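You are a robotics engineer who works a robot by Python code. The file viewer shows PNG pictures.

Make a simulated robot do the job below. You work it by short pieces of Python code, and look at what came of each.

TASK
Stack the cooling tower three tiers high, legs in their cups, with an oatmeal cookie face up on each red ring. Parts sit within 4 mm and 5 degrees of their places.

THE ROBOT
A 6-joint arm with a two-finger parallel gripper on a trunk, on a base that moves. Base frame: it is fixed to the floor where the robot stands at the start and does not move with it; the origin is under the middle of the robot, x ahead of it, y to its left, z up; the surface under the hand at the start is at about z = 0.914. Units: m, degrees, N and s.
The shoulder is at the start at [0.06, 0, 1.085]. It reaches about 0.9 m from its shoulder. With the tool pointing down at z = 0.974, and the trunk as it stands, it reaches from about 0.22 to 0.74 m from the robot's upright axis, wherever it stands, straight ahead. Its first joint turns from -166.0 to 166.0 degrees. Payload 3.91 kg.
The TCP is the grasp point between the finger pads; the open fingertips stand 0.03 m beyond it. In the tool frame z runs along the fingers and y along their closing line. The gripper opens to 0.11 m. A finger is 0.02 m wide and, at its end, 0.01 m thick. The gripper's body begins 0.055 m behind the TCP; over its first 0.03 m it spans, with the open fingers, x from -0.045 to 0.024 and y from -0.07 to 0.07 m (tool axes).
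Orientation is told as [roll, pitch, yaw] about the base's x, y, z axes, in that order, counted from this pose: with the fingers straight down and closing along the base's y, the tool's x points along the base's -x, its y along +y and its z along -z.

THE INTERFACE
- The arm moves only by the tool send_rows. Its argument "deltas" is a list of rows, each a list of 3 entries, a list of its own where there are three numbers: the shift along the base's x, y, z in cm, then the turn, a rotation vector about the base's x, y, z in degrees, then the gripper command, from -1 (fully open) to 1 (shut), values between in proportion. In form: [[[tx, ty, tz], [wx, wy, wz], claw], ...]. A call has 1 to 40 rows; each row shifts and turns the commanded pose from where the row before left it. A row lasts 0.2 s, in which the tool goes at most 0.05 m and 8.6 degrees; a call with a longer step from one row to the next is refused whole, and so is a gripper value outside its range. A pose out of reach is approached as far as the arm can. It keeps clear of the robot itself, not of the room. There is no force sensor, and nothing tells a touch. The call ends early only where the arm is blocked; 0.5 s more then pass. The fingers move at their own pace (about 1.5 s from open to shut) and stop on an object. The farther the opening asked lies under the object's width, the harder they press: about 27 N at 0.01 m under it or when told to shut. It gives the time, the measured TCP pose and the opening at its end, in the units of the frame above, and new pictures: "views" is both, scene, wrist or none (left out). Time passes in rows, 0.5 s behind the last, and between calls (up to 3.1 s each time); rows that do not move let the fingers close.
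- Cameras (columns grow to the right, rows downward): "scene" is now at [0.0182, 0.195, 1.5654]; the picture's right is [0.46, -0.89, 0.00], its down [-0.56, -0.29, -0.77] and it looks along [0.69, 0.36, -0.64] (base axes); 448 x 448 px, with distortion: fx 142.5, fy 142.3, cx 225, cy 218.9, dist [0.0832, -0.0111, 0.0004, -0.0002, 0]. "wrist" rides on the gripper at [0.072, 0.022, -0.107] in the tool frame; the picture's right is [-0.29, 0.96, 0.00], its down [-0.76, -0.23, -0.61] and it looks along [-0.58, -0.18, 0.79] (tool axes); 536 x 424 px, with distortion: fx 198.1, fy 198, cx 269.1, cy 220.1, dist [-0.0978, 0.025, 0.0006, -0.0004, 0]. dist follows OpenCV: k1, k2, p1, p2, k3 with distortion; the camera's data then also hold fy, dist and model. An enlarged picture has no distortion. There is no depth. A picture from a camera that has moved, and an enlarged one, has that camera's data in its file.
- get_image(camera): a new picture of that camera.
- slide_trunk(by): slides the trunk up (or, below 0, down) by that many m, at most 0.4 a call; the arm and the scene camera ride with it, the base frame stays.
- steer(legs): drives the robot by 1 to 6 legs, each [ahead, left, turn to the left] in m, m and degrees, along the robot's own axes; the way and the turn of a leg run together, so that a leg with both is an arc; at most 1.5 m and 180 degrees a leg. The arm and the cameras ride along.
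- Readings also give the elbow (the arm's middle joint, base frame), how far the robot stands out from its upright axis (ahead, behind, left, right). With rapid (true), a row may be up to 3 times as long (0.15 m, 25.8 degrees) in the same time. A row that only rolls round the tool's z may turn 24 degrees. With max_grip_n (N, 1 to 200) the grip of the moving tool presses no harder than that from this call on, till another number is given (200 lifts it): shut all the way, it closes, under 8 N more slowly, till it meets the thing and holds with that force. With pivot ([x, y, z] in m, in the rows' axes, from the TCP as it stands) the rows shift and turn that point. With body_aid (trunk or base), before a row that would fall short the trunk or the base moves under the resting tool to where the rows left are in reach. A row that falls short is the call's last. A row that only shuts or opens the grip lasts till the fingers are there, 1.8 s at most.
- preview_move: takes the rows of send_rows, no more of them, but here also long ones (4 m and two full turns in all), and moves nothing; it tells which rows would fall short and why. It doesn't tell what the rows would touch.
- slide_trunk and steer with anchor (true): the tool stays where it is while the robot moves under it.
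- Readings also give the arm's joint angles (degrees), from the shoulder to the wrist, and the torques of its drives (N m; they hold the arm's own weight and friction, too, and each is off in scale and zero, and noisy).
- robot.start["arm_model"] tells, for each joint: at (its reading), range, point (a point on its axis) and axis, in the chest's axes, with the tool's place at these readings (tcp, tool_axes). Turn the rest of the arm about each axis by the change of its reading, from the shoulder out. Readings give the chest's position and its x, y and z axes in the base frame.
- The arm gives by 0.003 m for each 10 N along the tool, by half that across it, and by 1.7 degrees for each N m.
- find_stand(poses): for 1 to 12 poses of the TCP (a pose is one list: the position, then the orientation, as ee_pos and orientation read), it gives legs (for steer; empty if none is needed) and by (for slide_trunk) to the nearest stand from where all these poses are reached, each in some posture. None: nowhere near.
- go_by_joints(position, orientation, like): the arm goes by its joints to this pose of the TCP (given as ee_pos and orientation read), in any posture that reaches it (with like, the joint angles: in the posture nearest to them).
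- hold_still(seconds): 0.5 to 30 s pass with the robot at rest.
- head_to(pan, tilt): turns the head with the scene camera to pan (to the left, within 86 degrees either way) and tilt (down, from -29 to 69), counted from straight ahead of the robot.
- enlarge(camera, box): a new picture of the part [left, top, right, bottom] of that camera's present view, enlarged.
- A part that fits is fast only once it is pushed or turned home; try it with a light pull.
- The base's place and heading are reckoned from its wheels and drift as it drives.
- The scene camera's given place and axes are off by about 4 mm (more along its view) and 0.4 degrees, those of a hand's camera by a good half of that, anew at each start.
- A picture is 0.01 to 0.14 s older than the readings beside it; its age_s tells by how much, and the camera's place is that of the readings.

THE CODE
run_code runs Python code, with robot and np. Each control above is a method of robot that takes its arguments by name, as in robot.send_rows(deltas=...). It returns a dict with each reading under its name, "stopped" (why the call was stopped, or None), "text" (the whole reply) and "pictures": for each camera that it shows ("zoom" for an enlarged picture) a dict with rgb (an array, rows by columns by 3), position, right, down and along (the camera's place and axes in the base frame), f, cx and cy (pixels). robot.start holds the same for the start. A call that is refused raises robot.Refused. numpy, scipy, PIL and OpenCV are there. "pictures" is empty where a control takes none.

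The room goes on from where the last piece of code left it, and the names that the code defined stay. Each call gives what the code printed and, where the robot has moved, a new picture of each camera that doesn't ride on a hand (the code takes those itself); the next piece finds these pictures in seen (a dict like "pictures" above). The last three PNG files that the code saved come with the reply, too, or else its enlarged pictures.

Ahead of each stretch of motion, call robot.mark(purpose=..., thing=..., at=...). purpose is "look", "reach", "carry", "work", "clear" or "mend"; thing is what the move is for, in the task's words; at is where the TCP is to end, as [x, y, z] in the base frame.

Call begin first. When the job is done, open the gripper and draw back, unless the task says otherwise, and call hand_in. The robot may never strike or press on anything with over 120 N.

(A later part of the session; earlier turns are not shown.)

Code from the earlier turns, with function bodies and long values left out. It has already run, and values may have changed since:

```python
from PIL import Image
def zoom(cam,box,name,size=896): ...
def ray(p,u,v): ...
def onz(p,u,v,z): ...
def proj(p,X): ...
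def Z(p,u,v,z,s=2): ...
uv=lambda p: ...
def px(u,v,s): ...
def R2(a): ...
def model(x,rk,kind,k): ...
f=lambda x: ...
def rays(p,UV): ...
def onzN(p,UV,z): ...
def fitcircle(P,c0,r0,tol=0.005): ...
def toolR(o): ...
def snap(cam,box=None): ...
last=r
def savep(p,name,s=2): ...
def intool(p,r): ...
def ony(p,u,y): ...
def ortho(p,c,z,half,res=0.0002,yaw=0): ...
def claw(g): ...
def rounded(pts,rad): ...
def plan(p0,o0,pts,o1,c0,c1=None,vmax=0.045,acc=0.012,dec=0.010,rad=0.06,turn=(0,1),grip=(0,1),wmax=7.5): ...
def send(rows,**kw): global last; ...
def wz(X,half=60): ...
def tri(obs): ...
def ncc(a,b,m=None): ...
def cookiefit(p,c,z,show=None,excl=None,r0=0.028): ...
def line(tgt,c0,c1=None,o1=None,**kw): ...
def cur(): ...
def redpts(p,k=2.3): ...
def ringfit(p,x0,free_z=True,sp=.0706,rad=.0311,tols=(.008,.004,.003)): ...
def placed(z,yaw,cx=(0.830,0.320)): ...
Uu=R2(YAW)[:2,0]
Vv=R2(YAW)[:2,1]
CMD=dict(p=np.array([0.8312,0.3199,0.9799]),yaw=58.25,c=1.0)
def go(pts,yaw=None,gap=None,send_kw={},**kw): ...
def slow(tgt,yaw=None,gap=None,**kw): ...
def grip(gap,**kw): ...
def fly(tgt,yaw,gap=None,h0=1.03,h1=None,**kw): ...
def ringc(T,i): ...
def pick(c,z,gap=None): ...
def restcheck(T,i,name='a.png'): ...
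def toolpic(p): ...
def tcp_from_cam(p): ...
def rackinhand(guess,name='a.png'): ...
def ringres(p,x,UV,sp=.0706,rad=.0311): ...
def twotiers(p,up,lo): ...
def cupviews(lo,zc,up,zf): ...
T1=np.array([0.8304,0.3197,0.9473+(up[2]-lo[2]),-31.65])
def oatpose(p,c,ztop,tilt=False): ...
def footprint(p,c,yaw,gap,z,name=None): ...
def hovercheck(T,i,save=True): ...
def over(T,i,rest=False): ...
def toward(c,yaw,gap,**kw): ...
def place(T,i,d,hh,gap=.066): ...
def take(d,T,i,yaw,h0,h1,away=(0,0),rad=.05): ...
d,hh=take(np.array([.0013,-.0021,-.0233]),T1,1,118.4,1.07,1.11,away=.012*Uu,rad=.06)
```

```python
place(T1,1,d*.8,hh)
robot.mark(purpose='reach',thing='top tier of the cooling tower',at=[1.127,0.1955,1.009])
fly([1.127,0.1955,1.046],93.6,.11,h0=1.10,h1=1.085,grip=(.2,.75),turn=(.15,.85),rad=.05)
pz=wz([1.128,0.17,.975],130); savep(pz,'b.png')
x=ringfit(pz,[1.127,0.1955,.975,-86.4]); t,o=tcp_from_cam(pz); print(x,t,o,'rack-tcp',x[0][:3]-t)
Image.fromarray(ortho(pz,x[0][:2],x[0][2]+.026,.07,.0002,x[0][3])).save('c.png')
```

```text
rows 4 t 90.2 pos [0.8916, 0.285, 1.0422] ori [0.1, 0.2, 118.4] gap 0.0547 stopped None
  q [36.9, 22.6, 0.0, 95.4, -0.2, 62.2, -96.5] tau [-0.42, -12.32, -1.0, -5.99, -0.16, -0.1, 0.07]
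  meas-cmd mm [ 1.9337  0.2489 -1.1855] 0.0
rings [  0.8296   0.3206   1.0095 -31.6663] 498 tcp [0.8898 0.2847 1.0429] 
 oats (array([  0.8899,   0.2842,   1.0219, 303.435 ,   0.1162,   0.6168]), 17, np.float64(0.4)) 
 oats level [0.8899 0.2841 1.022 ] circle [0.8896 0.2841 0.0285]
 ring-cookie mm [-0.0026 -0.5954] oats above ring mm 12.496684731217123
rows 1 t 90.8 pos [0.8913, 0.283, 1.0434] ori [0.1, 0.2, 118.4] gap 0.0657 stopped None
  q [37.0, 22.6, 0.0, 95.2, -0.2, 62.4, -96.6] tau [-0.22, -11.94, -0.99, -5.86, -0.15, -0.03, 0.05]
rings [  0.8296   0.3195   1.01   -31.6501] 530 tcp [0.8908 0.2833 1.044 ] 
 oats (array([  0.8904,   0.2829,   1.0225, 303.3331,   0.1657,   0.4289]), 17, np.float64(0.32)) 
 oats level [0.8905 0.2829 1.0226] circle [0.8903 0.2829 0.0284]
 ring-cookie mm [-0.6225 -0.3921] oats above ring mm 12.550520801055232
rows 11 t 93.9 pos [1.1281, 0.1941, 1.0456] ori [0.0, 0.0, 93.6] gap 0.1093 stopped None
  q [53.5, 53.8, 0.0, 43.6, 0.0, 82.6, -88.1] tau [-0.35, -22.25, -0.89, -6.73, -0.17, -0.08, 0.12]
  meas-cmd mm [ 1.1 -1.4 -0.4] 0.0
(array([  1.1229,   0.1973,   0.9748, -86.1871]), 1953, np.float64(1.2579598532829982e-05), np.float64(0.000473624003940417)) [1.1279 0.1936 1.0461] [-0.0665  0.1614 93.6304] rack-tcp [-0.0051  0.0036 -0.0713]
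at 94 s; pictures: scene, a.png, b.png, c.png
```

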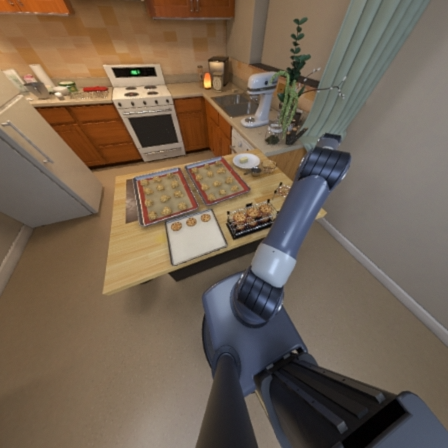

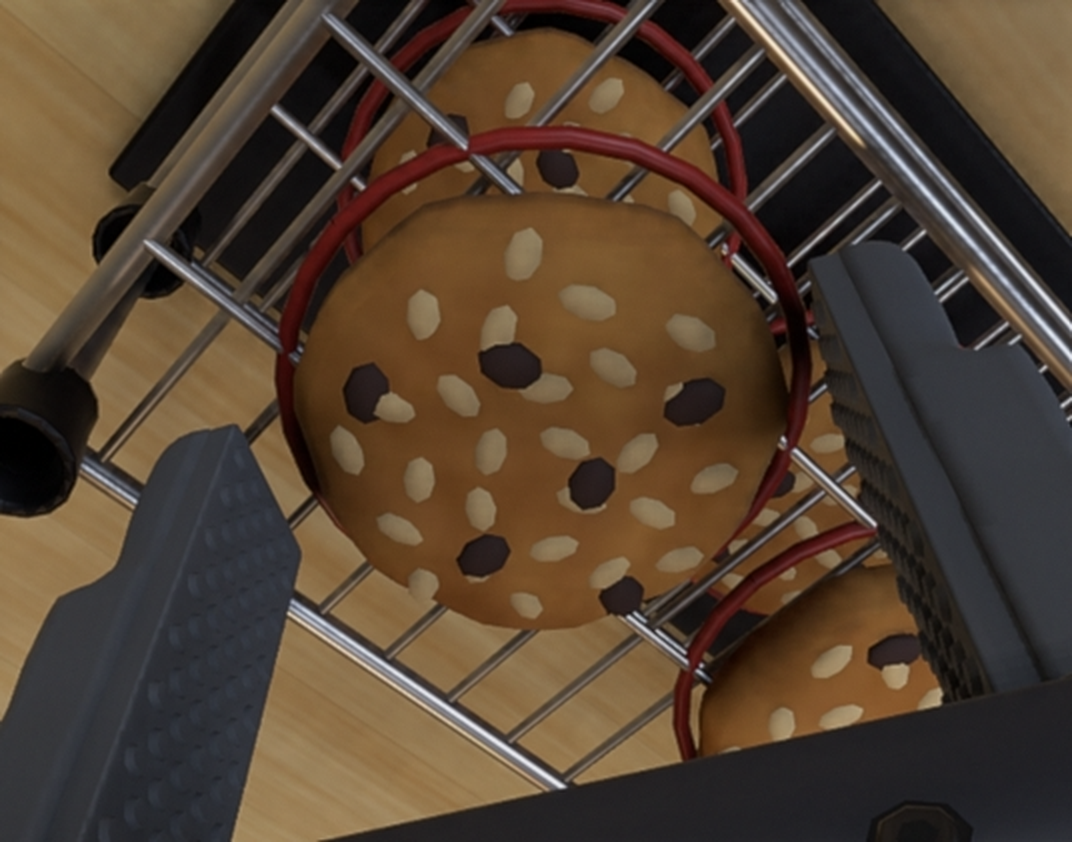

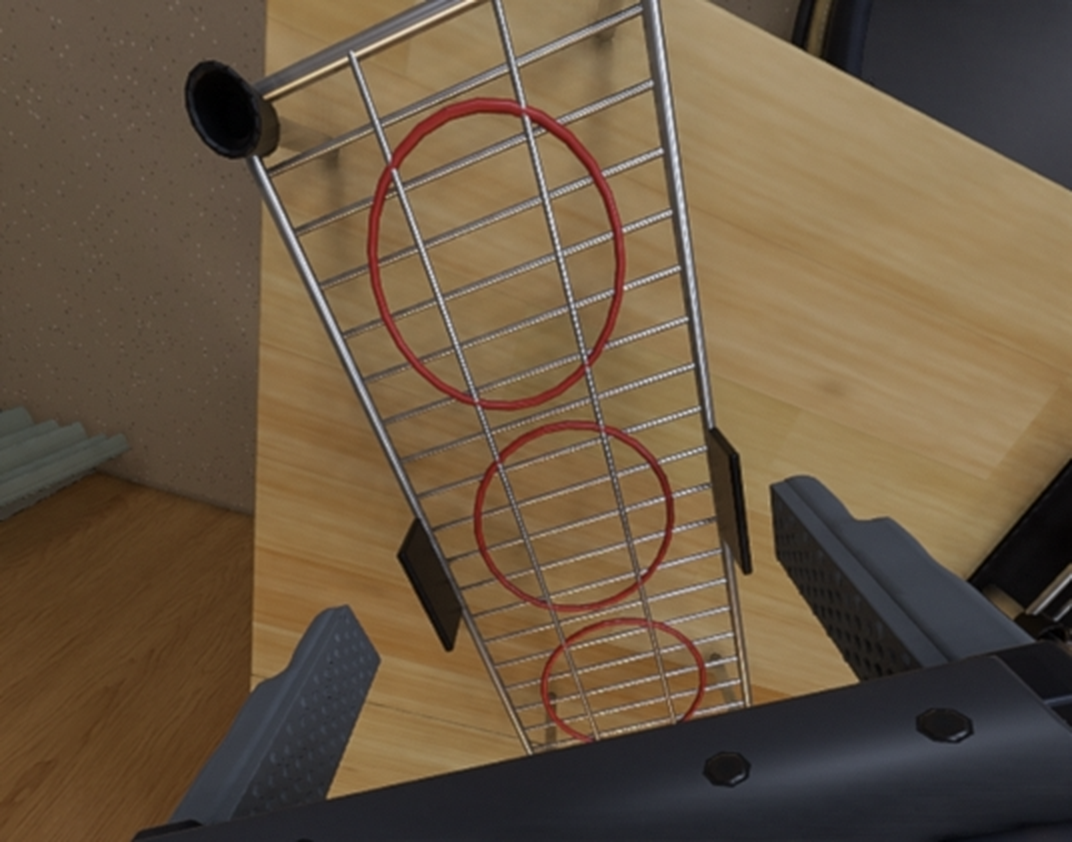

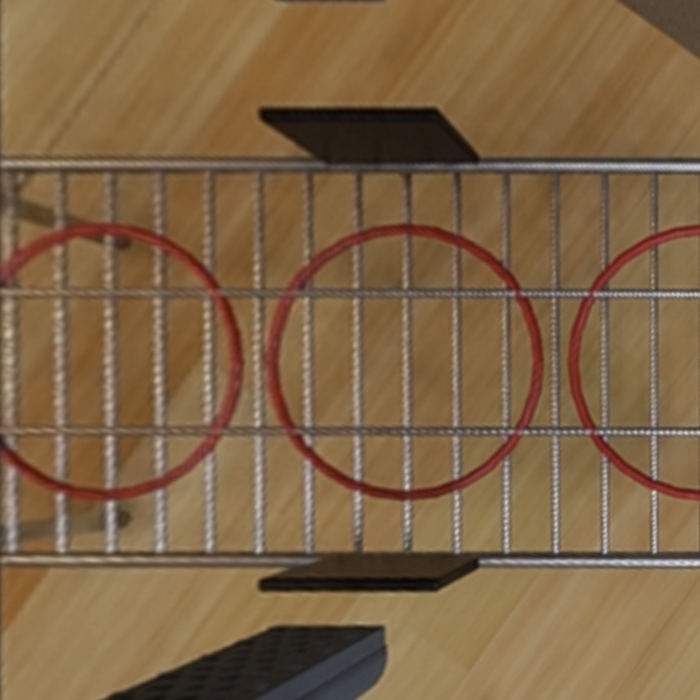

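```python
p=CMD['p']+[-.0051,.0036,0]
go([p+[0,0,-.011],p+[0,0,-.037]],yaw=93.85,acc=.006,dec=.004,vmax=.02,rad=.005)
p_,x_=rackinhand([1.1229,0.1973,.9748,-86.2],'b.png')
t,_=tcp_from_cam(p_); assert np.linalg.norm(x_[:2]-t[:2])<.003
grip(None,max_grip_n=22)
p_,x_=rackinhand([1.1229,0.1973,.9748,-86.2])
```

```text
rows 6 t 95.6 pos [1.1216, 0.1981, 1.009] ori [0.1, 0.0, 94.2] gap 0.1093 stopped None
  q [53.0, 54.6, 0.0, 48.5, 0.0, 76.9, -88.2] tau [0.36, -21.63, -0.92, -6.88, -0.16, 0.02, 0.04]
  meas-cmd mm [-0.3 -1.  -0. ] 0.35
rack (array([  1.1234,   0.1984,   0.975 , -86.2224]), 1661, np.float64(1.452876260032451e-05), np.float64(0.0004807836963319091)) 
 tcp [1.122  0.1993 1.0094] [ 0.1455  0.0712 94.1026] rack-tcp [ 0.0014 -0.0009 -0.0343]
rows 1 t 96.5 pos [1.1214, 0.198, 1.0094] ori [0.1, 0.0, 94.2] gap 0.0952 stopped None
  q [53.0, 54.6, 0.0, 48.5, 0.0, 77.0, -88.2] tau [0.43, -21.22, -0.92, -6.03, -0.31, -0.19, 0.01]
rack (array([  1.1218,   0.198 ,   0.9752, -86.2636]), 1692, np.float64(7.487480653175522e-06), np.float64(0.0004795027289627652)) 
 tcp [1.1218 0.1993 1.0097] [ 0.2013  0.0772 94.1176] rack-tcp [-0.     -0.0013 -0.0345]
at 97 s; pictures: scene, b.png, a.png
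```

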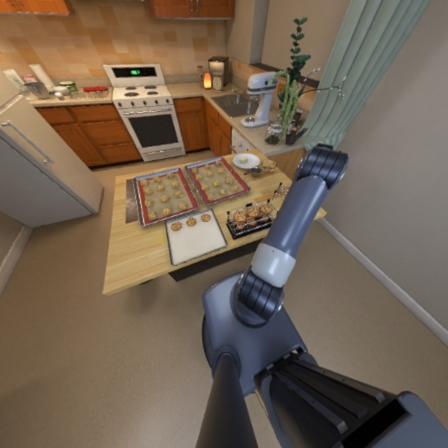

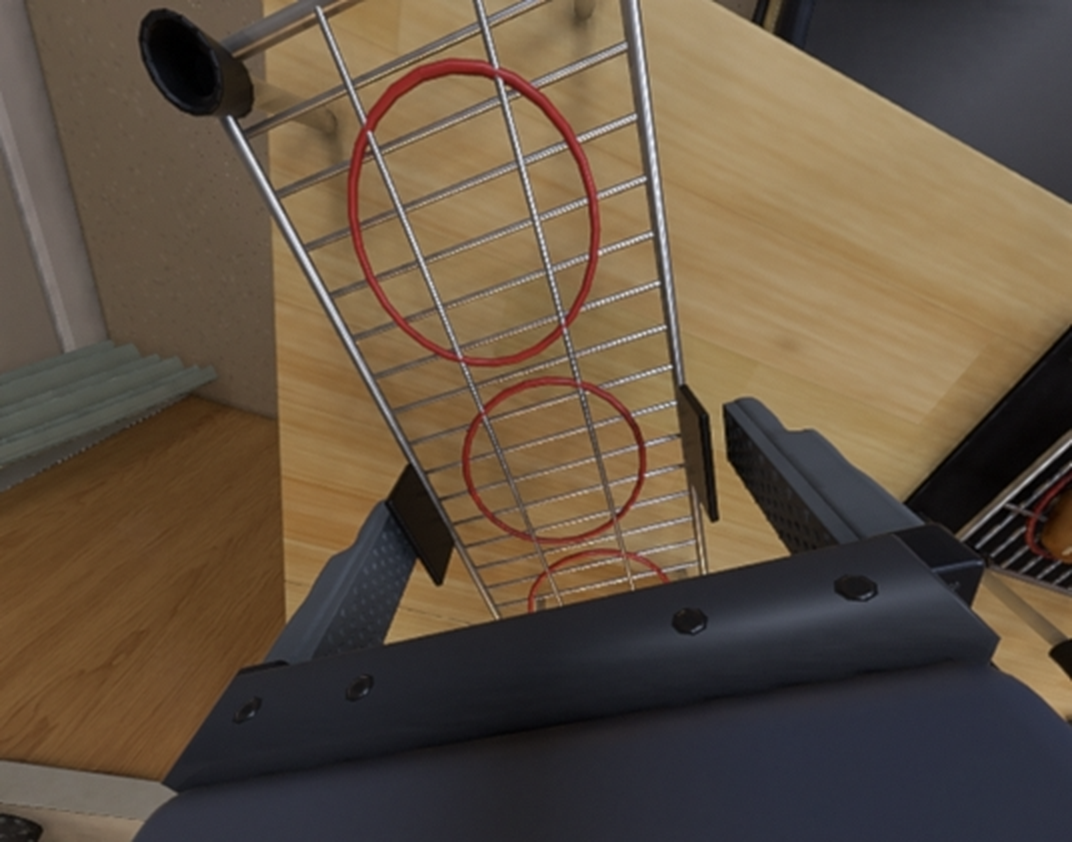

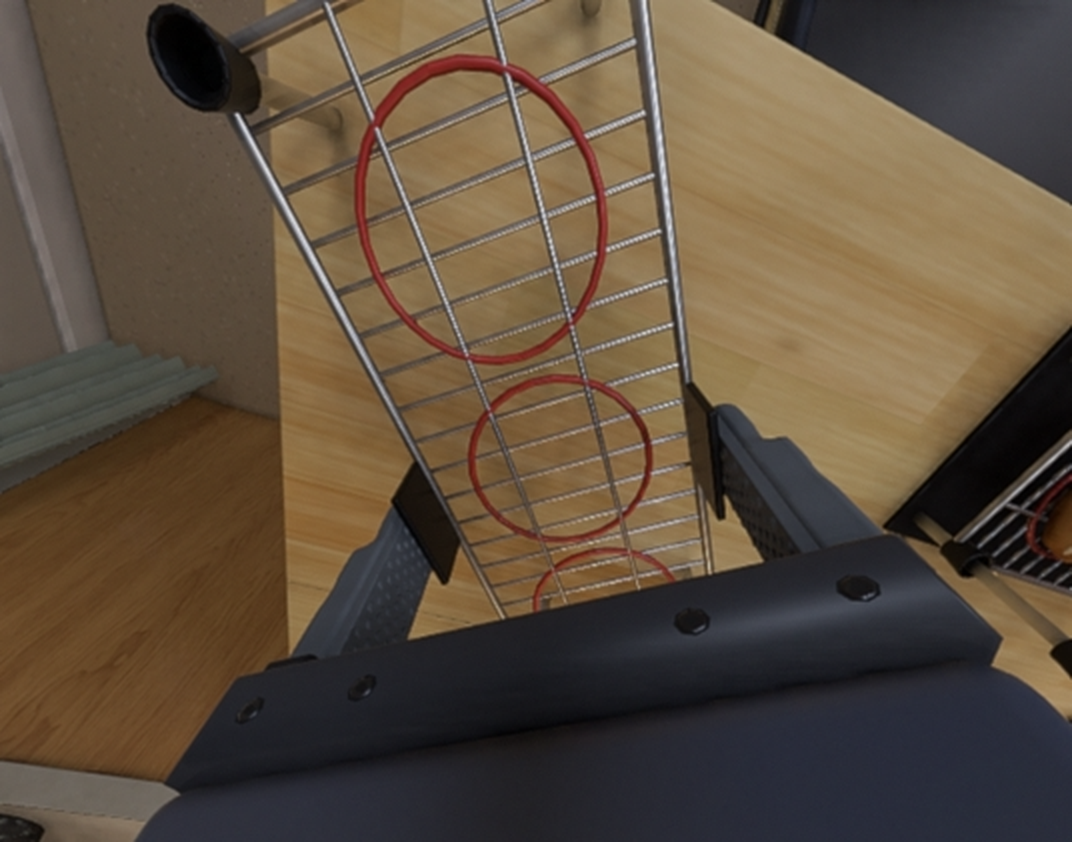

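```python
robot.mark(purpose='carry',thing='top tier of the cooling tower',at=[0.829,0.321,1.104])
p=CMD['p']; tgt=[0.8285,0.3213,1.1255]
go([[p[0]-.01,p[1],1.155],[tgt[0],tgt[1],1.162],tgt],148.5,turn=(.25,.88),vmax=.035,acc=.008,dec=.006,rad=.055)
pz=wz(np.r_[T1[:2]+.03*Uu,1.03],125); t,o=tcp_from_cam(pz); print(t,o); savep(pz,'b.png')
up,lo=twotiers(pz,np.r_[t[:2]+.0013*Uu,t[2]-.0345,-31.7],T1); print('rack-tcp',up[:3]-t)
cupviews(lo,lo[2]+.012,up,up[2]-.0595)
zs=zoom('scene',[218,178,268,240],'c.png',1344)
```

```text
rows 20 t 101.6 pos [0.8286, 0.3211, 1.1247] ori [0.4, 0.0, 148.6] gap 0.0952 stopped None
  q [27.6, 11.0, 0.0, 94.3, -0.2, 74.9, -117.3] tau [0.15, -9.37, -0.88, -7.42, -0.15, 0.04, 0.06]
  meas-cmd mm [ 0.1 -0.2 -0.8] 0.1
[0.8279 0.3205 1.1248] [  0.2767   0.0261 148.7347]
upper [  0.8287   0.3197   1.0902 -31.6735] 4924 lower [  0.8308   0.3203   1.0084 -31.5884] 1003 lower-upper [ 0.0021  0.0006 -0.0818  0.0851]
rack-tcp [ 0.0008 -0.0008 -0.0346]
at 102 s; pictures: scene, b.png, a.png, c.png
```

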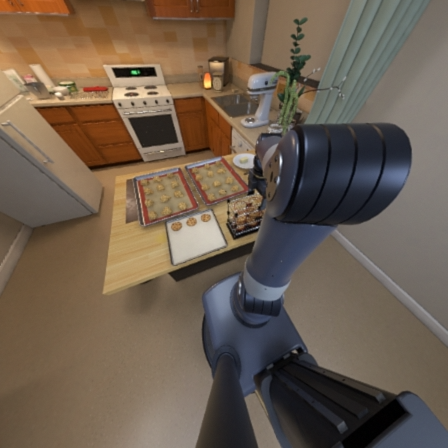

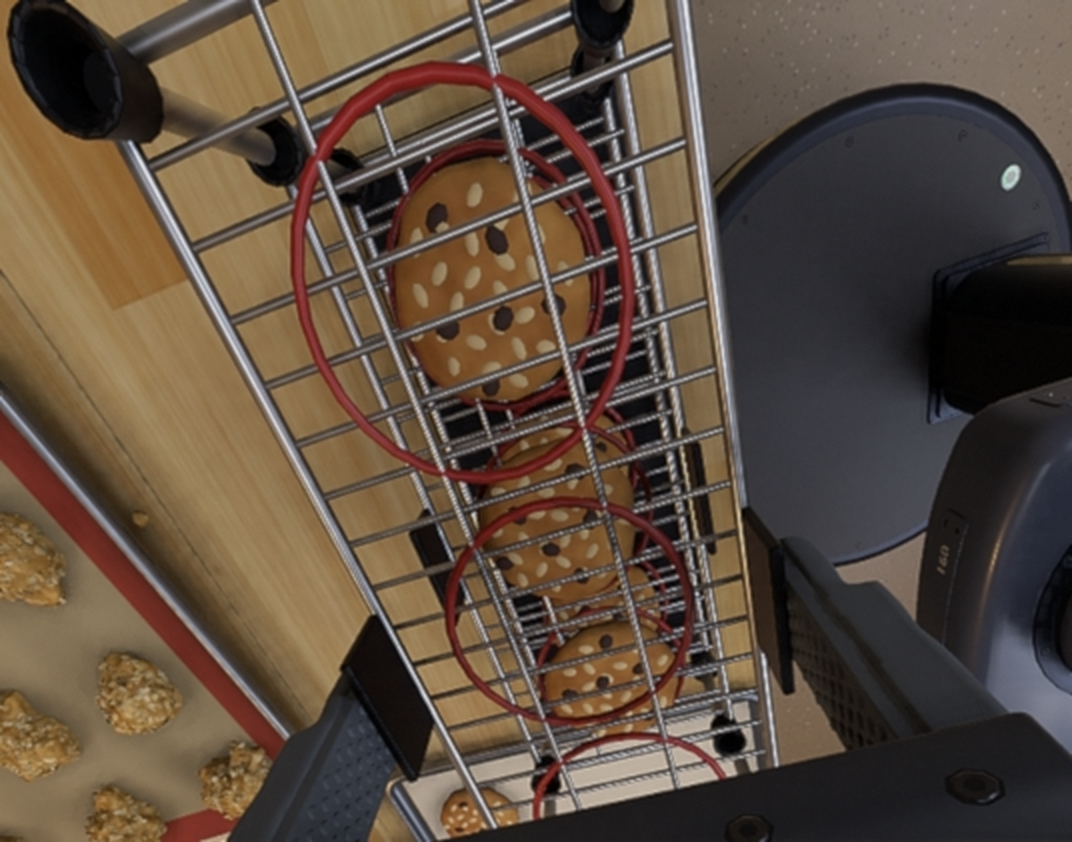

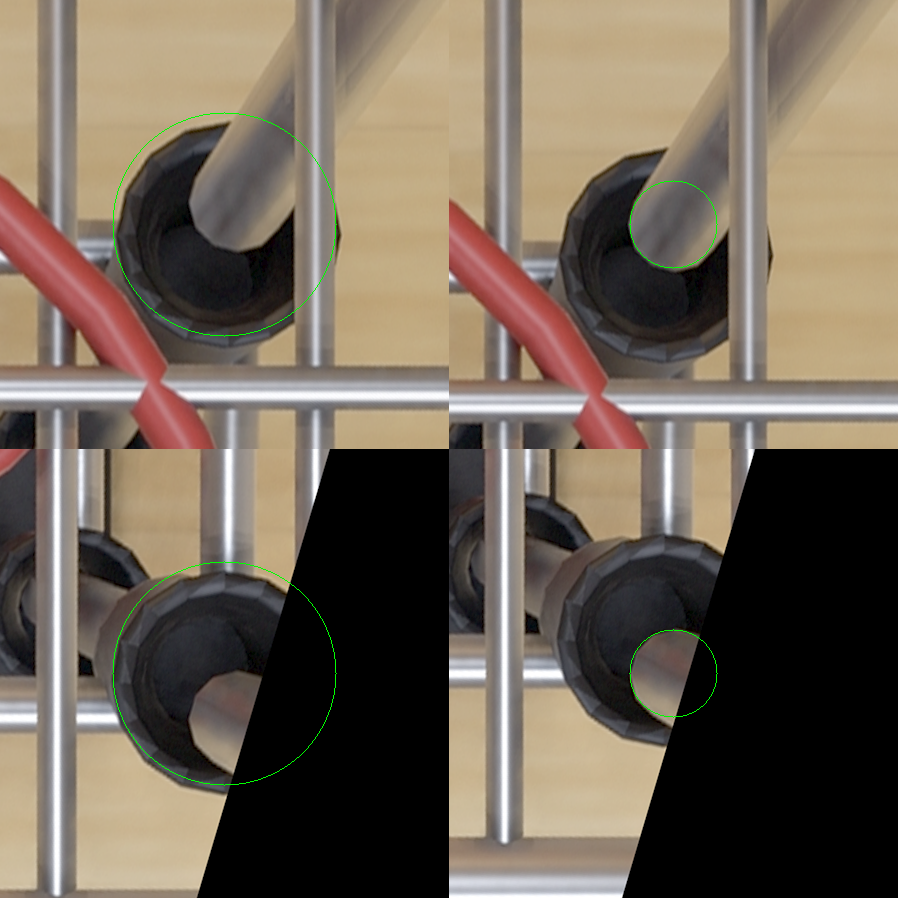

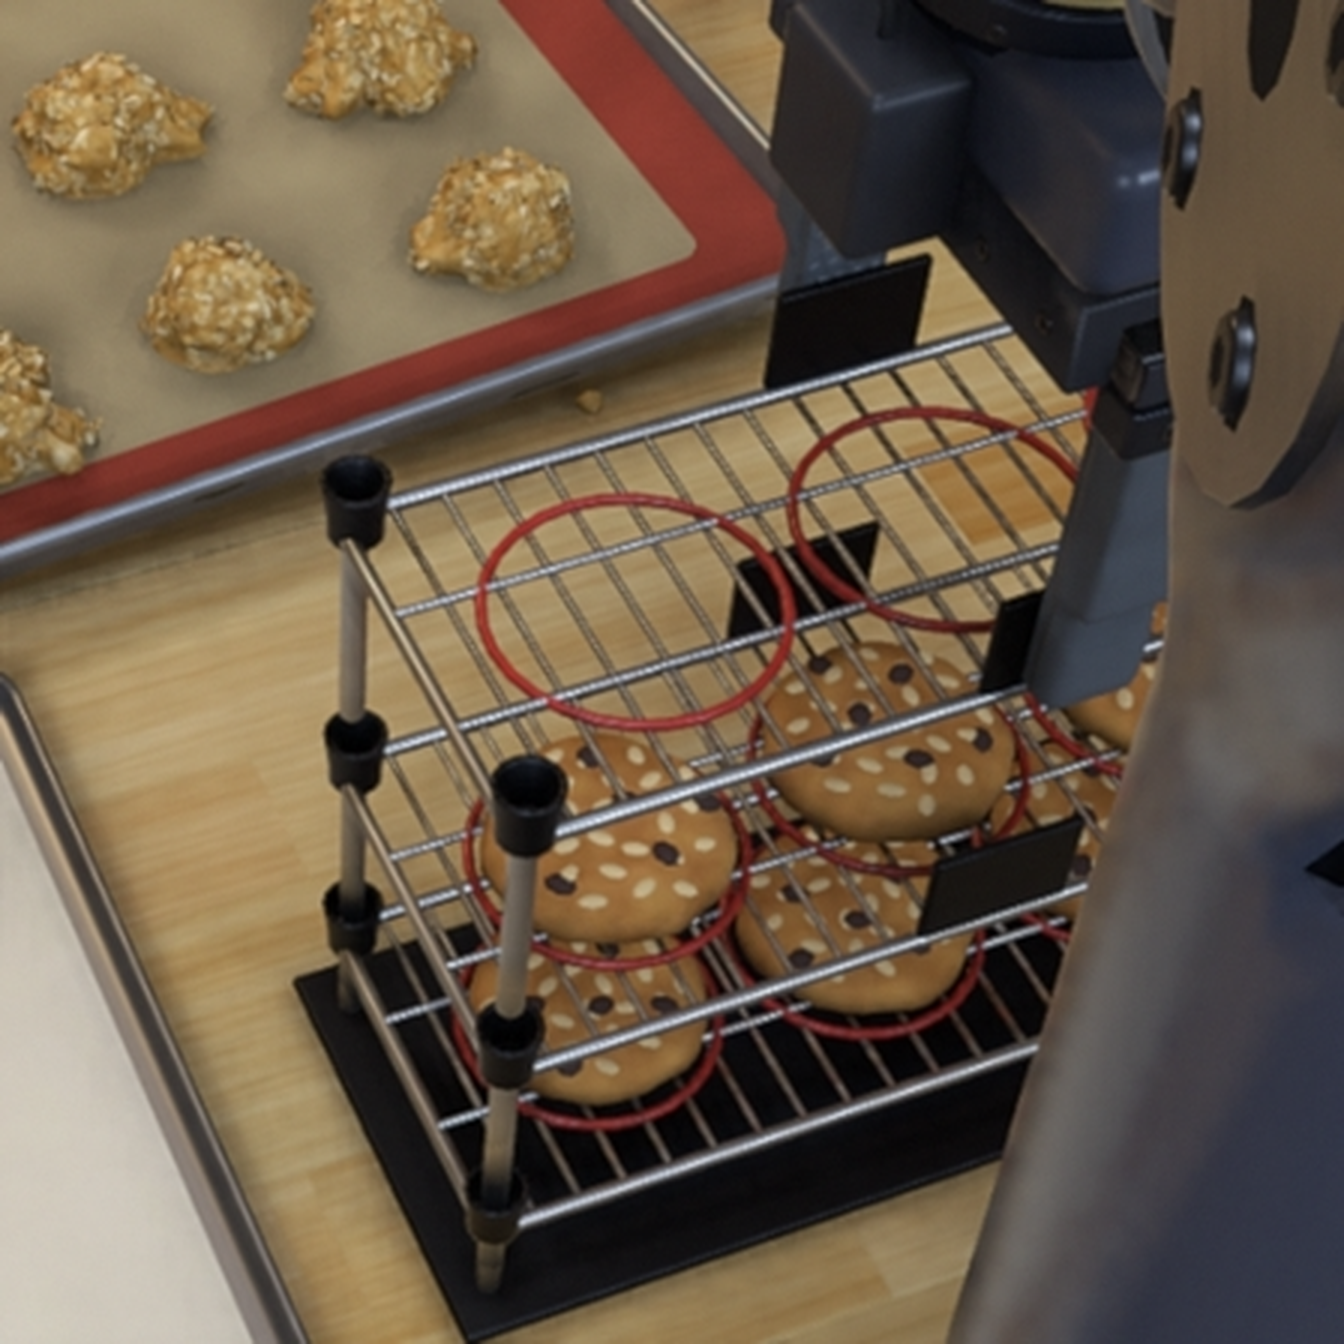

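```python
p=CMD['p']+[.0018,0.0,0]
go([p+[0,0,-.005],p+[0,0,-.0212]],acc=.004,dec=.002,vmax=.006,rad=.003)
pz=wz(np.r_[T1[:2]+.03*Uu,1.03],125); t,o=tcp_from_cam(pz); print(t,o); savep(pz,'b.png')
up,lo=twotiers(pz,np.r_[t[:2]+.0013*Uu,t[2]-.0345,-31.7],T1); print('rack-tcp',up[:3]-t)
cupviews(lo,lo[2]+.012,up,up[2]-.0595)
zs=zoom('scene',[218,178,268,240],'c.png',1344)
```

```text
rows 6 t 102.9 pos [0.8315, 0.3212, 1.1054] ori [0.3, 0.0, 148.7] gap 0.0952 stopped None
  q [27.8, 12.5, 0.0, 96.3, -0.2, 71.5, -117.5] tau [-0.08, -9.41, -0.94, -5.72, -0.03, -0.01, 0.05]
  meas-cmd mm [ 1.2 -0.1  1.1] 0.2
[0.8305 0.3206 1.1055] [  0.296    0.0709 148.7755]
upper [  0.8314   0.3197   1.0712 -31.6102] 5023 lower [  0.8311   0.3199   1.0087 -31.5187] 1196 lower-upper [-0.0003  0.0002 -0.0625  0.0914]
rack-tcp [ 0.0009 -0.0009 -0.0343]
at 103 s; pictures: scene, b.png, a.png, c.png
```

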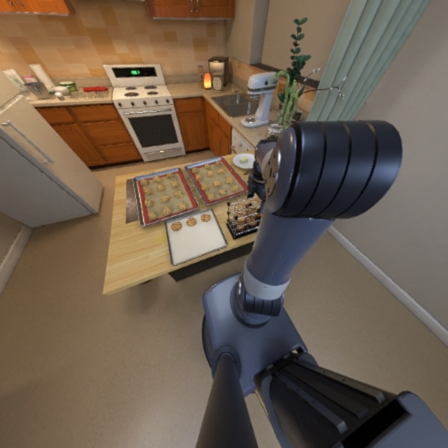

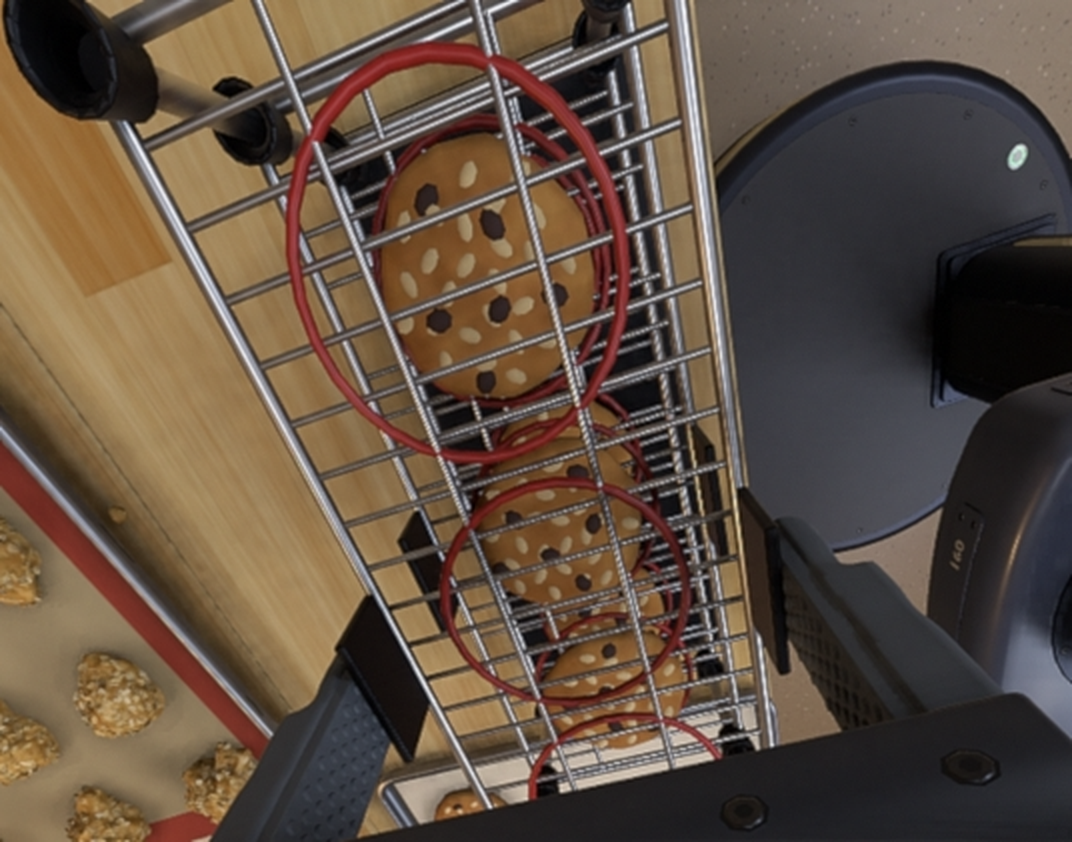

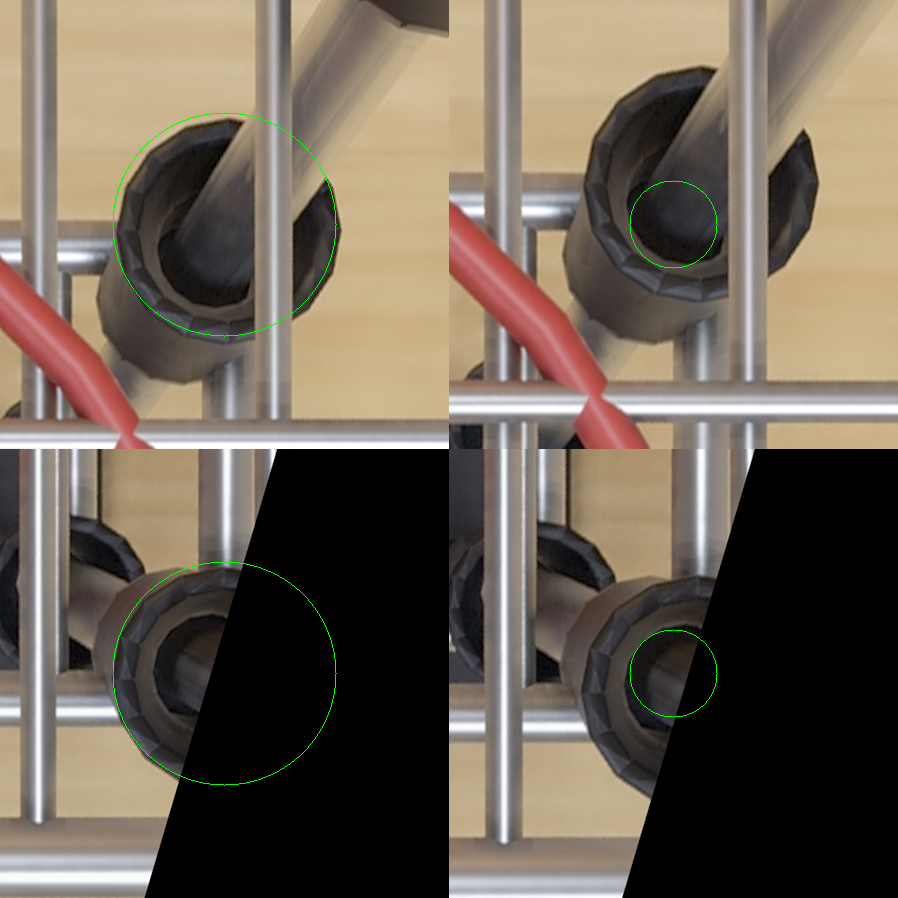

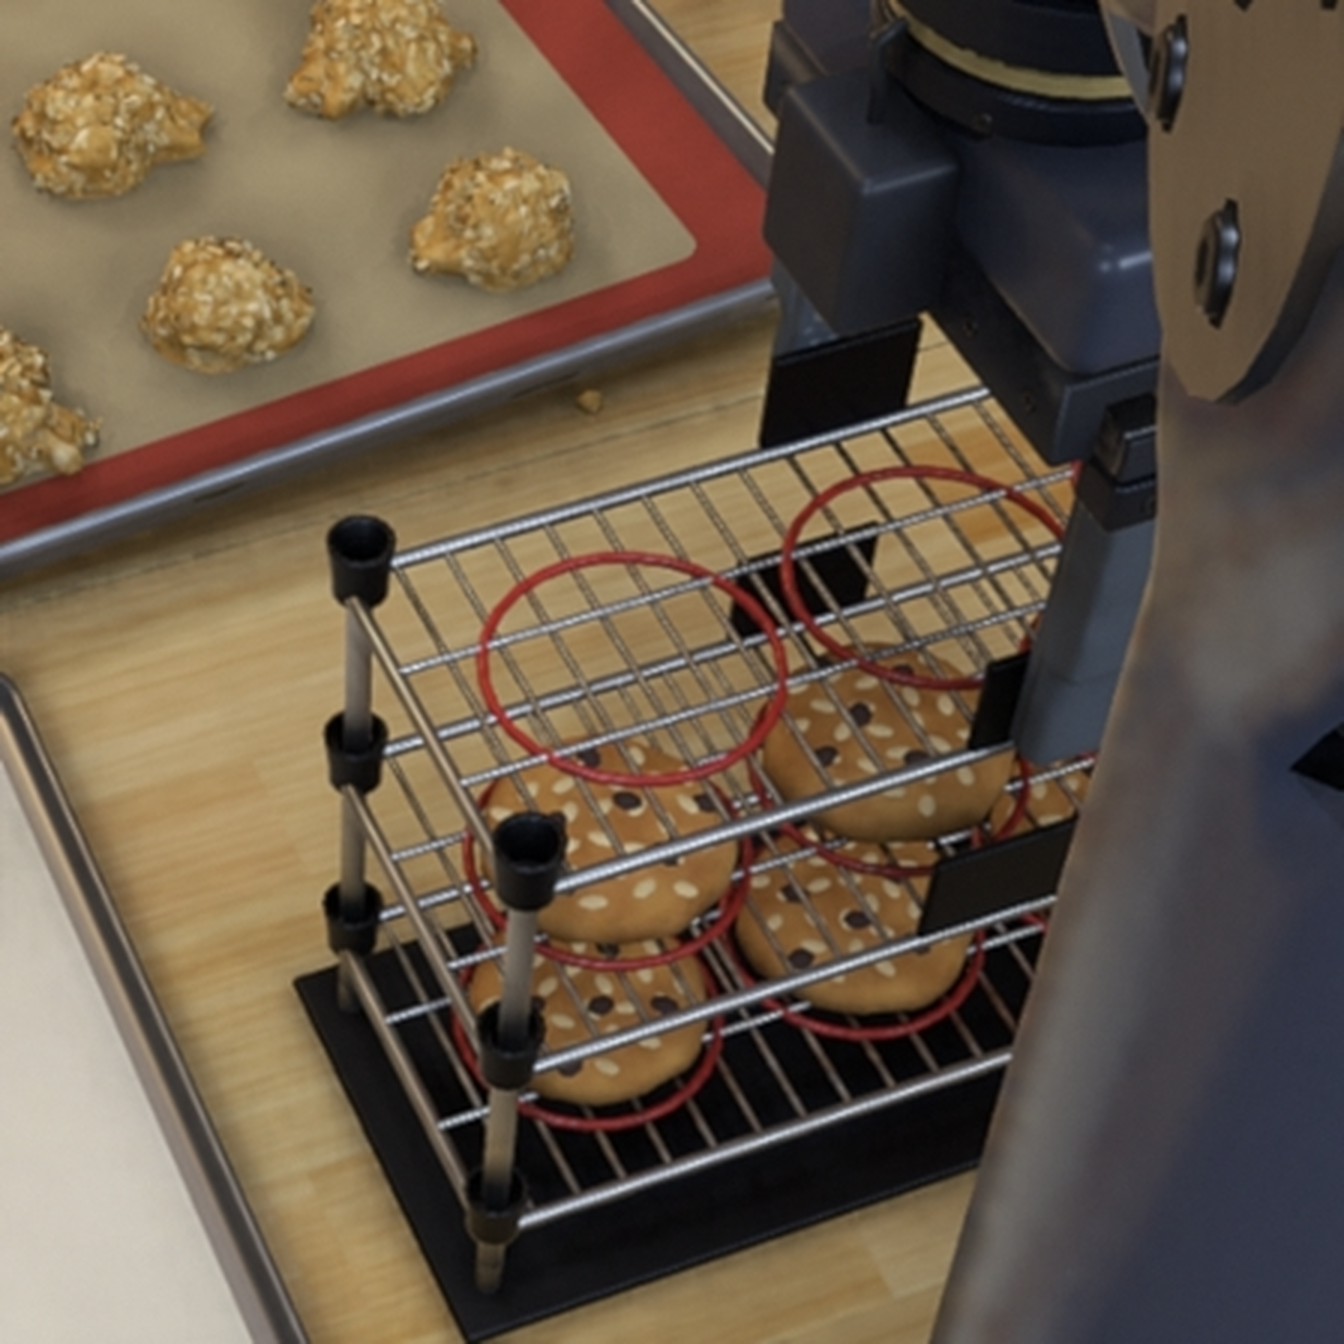

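```python
robot.mark(purpose='clear',thing='top tier of the cooling tower',at=list(CMD['p']))
grip(.109)
pz=wz(np.r_[T1[:2]+.03*Uu,1.03],125); print(tcp_from_cam(pz))
up,lo=twotiers(pz,[.8310,.3197,1.071,-31.6],T1)
assert abs(up[2]-lo[2]-.062)<.0015 and np.linalg.norm(up[:2]-lo[:2])<.002
T2=np.array([0.8307,0.3198,1.0712,-31.62])
d=toward([0.6485,0.586],83.4,.068,h0=1.16,h1=1.115,grip=(.25,.7),turn=(.2,.85),rad=.06)
```

```text
rows 1 t 103.5 pos [0.8307, 0.3214, 1.103] ori [0.2, 0.0, 148.7] gap 0.1096 stopped None
  q [27.9, 12.5, 0.0, 96.5, -0.1, 71.2, -117.6] tau [-0.36, -8.98, -0.97, -6.84, -0.25, -0.01, 0.1]
(array([0.8306, 0.3199, 1.104 ]), array([  0.2157,  -0.0199, 148.621 ]))
upper [  0.8309   0.3195   1.071  -31.7551] 4990 lower [  0.8307   0.3199   1.0088 -31.714 ] 1097 lower-upper [-0.0002  0.0004 -0.0622  0.0412]
rows 21 t 108.0 pos [0.6476, 0.5864, 0.9741] ori [0.3, 0.1, 83.7] gap 0.0683 stopped None
  q [-15.5, 38.1, 0.0, 85.3, 0.4, 56.7, -9.4] tau [-0.33, -16.42, -1.21, -5.08, -0.14, -0.09, 0.13]
  meas-cmd mm [-0.9  0.4 -0.9] 0.3
cookie (array([  0.6484,   0.5829,   0.9312, 244.0108,   0.    ,   0.    ]), 17, np.float64(0.2)) [0.6483 0.5836 0.0278] move mm [  0.1516  -2.273  -23.3838]
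at 108 s; pictures: scene, b.png
```

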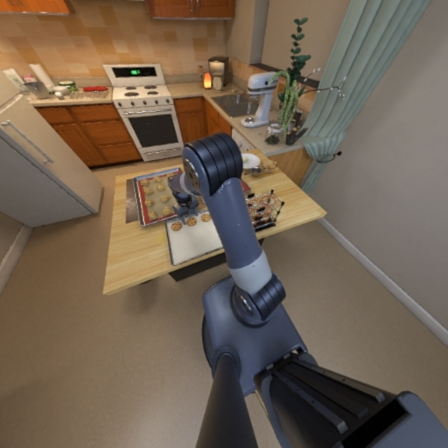

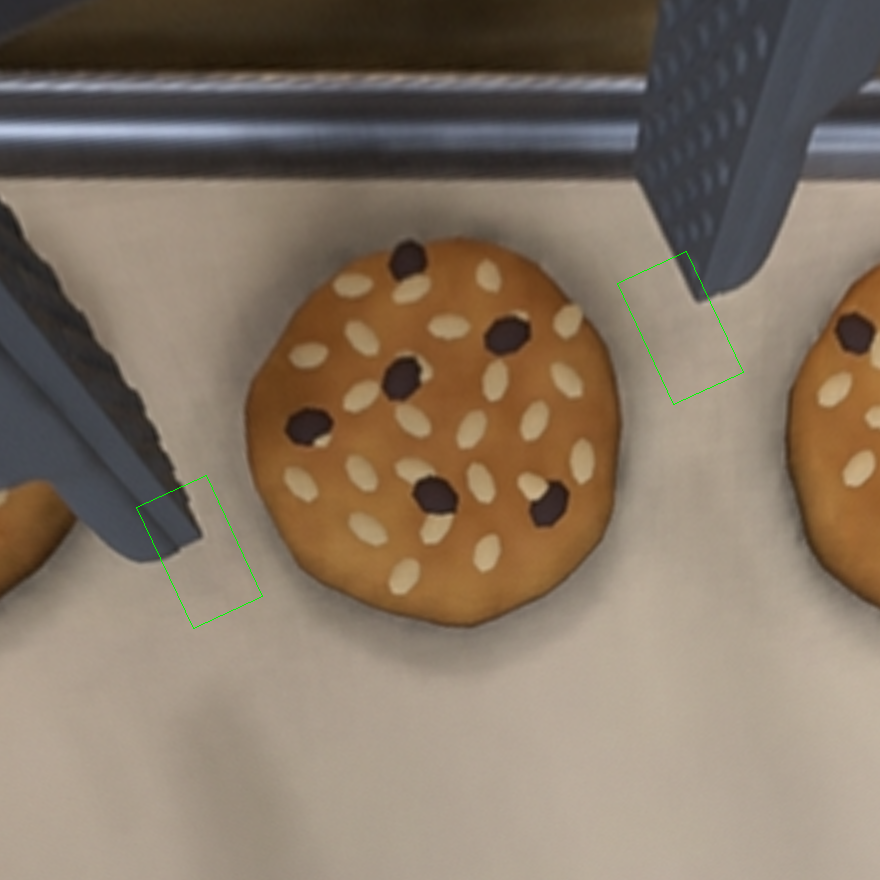

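```python
d,hh=take(d+[-.0003,.0002,-.0004],T2,0,83.4,1.14,1.16,rad=.07)
```

```text
rows 4 t 109.3 pos [0.6488, 0.5848, 0.9506] ori [0.3, 0.1, 83.7] gap 0.0683 stopped None
  q [-15.5, 40.3, 0.0, 86.6, 0.4, 53.2, -9.5] tau [0.13, -16.42, -1.0, -5.33, -0.13, -0.02, 0.04]
  meas-cmd mm [ 0.4484  0.873  -0.6162] 0.3
in fingers mm [  0.539   -0.8017 -20.535 ] (18, np.float64(0.35))
rows 1 t 110.8 pos [0.6487, 0.5844, 0.951] ori [0.2, 0.4, 83.6] gap 0.0549 stopped None
  q [-15.5, 40.3, 0.0, 86.5, 0.2, 53.4, -9.3] tau [-0.33, -16.78, -0.9, -4.25, -0.08, 0.06, 0.04]
rows 16 t 114.4 pos [0.8293, 0.321, 1.119] ori [0.2, 0.4, 83.6] gap 0.0549 stopped None
  q [27.8, 11.5, 0.0, 94.8, -0.1, 74.0, -52.6] tau [-0.13, -9.22, -0.69, -6.64, -0.27, -0.11, 0.08]
  meas-cmd mm [-0.9  0.2 -1.2] 0.2
rings [  0.8303   0.3205   1.0713 -31.7023] 1625 tcp [0.8289 0.3209 1.1198] 
 oats (array([  0.8285,   0.3207,   1.0986, 243.9576,   0.5398,   0.2344]), 16, np.float64(0.33)) 
 oats level [0.8284 0.3207 1.0987] circle [0.8271 0.3202 0.0284]
 ring-cookie mm [2.4727 0.0431] oats above ring mm 27.477496008762927
at 114 s; pictures: scene, b.png, a.png
```

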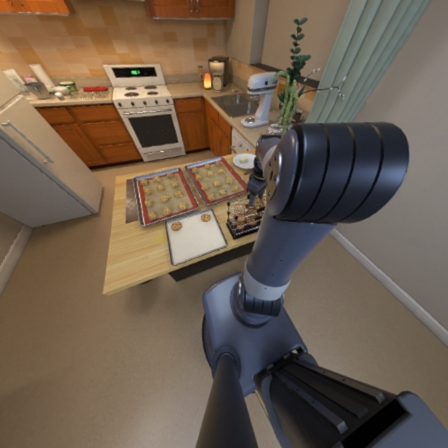

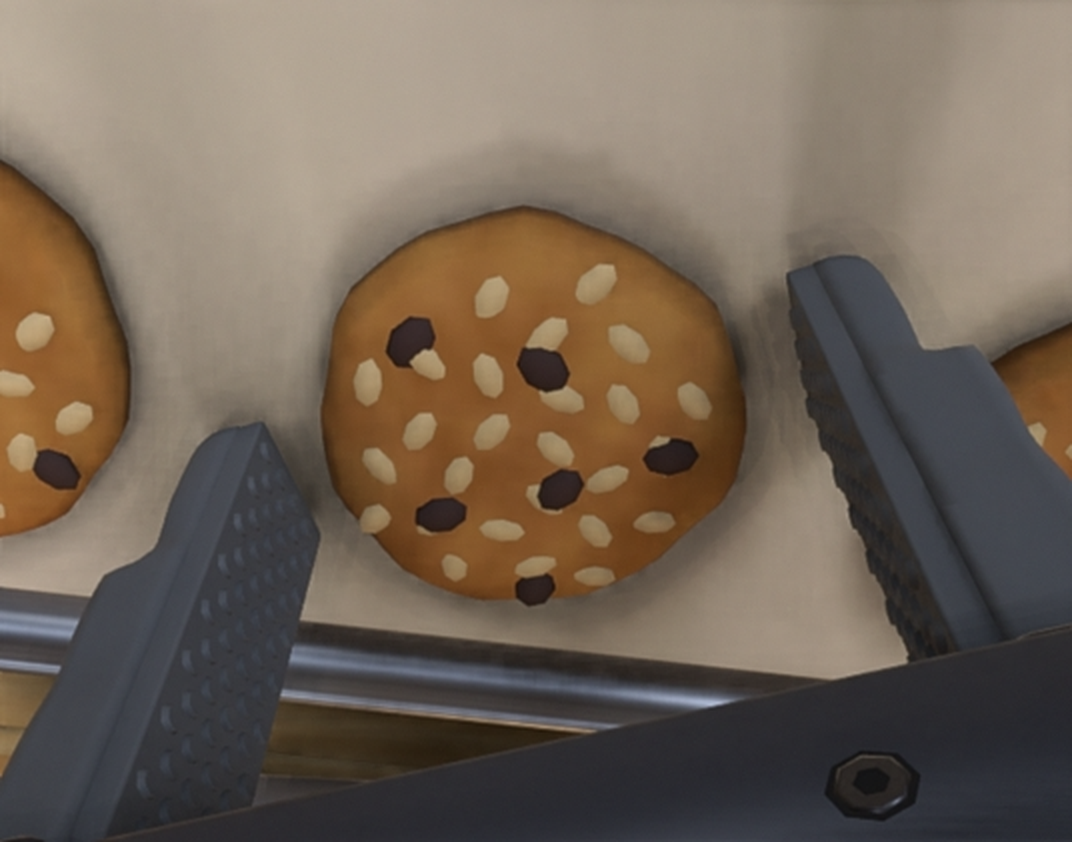

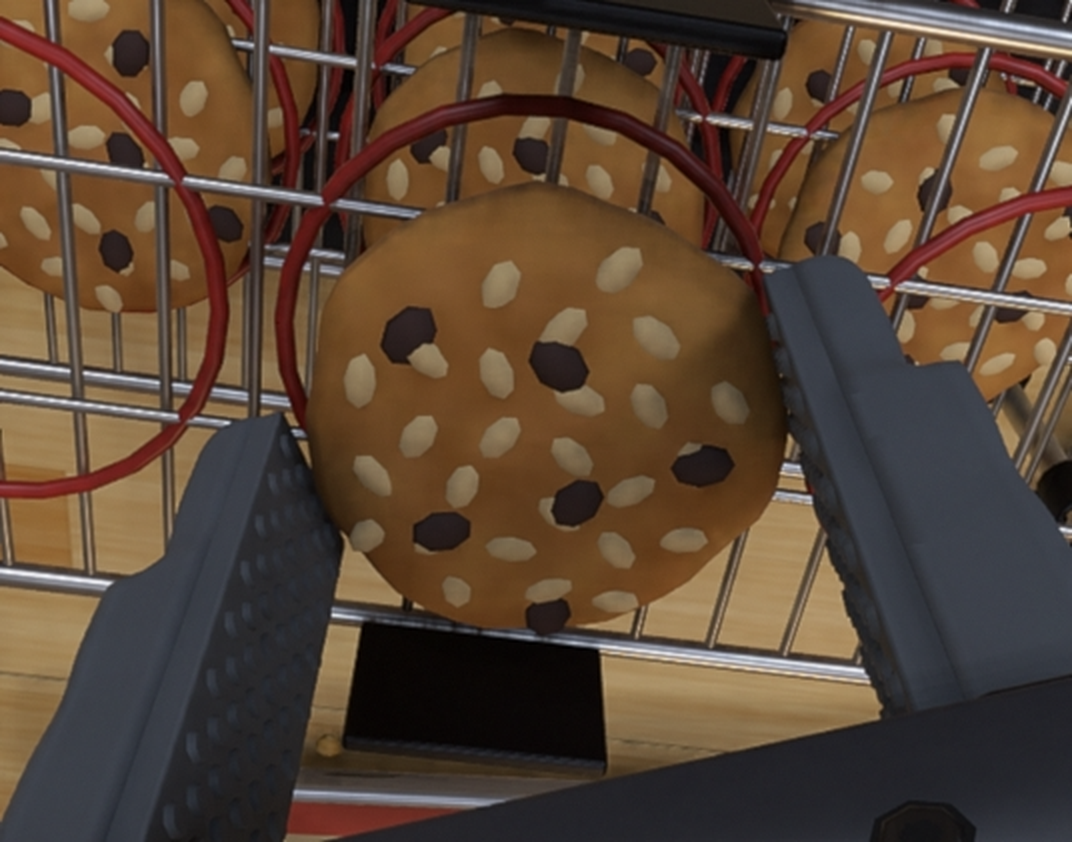

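```python
place(T2,0,[.0021,0],hh)
d=toward([0.7168,0.5425],98.4,.067,h0=1.16,h1=1.14,grip=(.25,.7),turn=(.15,.7),rad=.06)
```

```text
rows 4 t 115.5 pos [0.8322, 0.3206, 1.1052] ori [0.2, 0.4, 83.6] gap 0.0549 stopped None
  q [28.1, 12.7, 0.0, 96.0, -0.1, 71.6, -52.8] tau [-0.05, -9.18, -1.11, -6.84, -0.15, -0.05, 0.04]
  meas-cmd mm [-0.1    -0.2    -0.3225] 0.2
rings [  0.8305   0.3198   1.0714 -31.5739] 1983 tcp [0.8321 0.3201 1.1057] 
 oats (array([  0.8317,   0.3199,   1.0844, 244.0438,   0.4737,   0.2208]), 16, np.float64(0.37)) 
 oats level [0.8317 0.3199 1.0845] circle [0.8305 0.3198 0.0284]
 ring-cookie mm [-0.5347 -0.0435] oats above ring mm 13.119395725296856
rows 1 t 116.1 pos [0.832, 0.3208, 1.1049] ori [-0.1, 0.0, 83.8] gap 0.0658 stopped None
  q [28.1, 12.5, 0.0, 96.3, -0.1, 71.0, -52.8] tau [-0.49, -9.84, -1.19, -6.51, -0.14, -0.05, 0.05]
rings [  0.8307   0.3187   1.0719 -31.6175] 1940 tcp [0.8321 0.3193 1.1057] 
 oats (array([  0.8321,   0.319 ,   1.0849, 243.9985,   0.4615,   0.0704]), 16, np.float64(0.32)) 
 oats level [0.832  0.3189 1.085 ] circle [0.8314 0.3189 0.0285]
 ring-cookie mm [-0.9891 -0.2027] oats above ring mm 13.144629031457855
rows 14 t 119.3 pos [0.7158, 0.5433, 0.9732] ori [-0.1, 0.2, 98.5] gap 0.0658 stopped None
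  q [-5.8, 36.2, 0.0, 88.7, 0.0, 55.1, -33.7] tau [-0.67, -15.82, -1.08, -5.15, -0.14, -0.11, 0.11]
  meas-cmd mm [-1.   0.8 -1.8] 0.1
cookie (array([  0.7164,   0.5412,   0.9312, 291.0195,   0.    ,   0.    ]), 18, np.float64(0.19)) [0.7162 0.5417 0.0278] move mm [  0.3936  -2.0078 -22.5109]
at 119 s; pictures: scene, a.png, b.png
```

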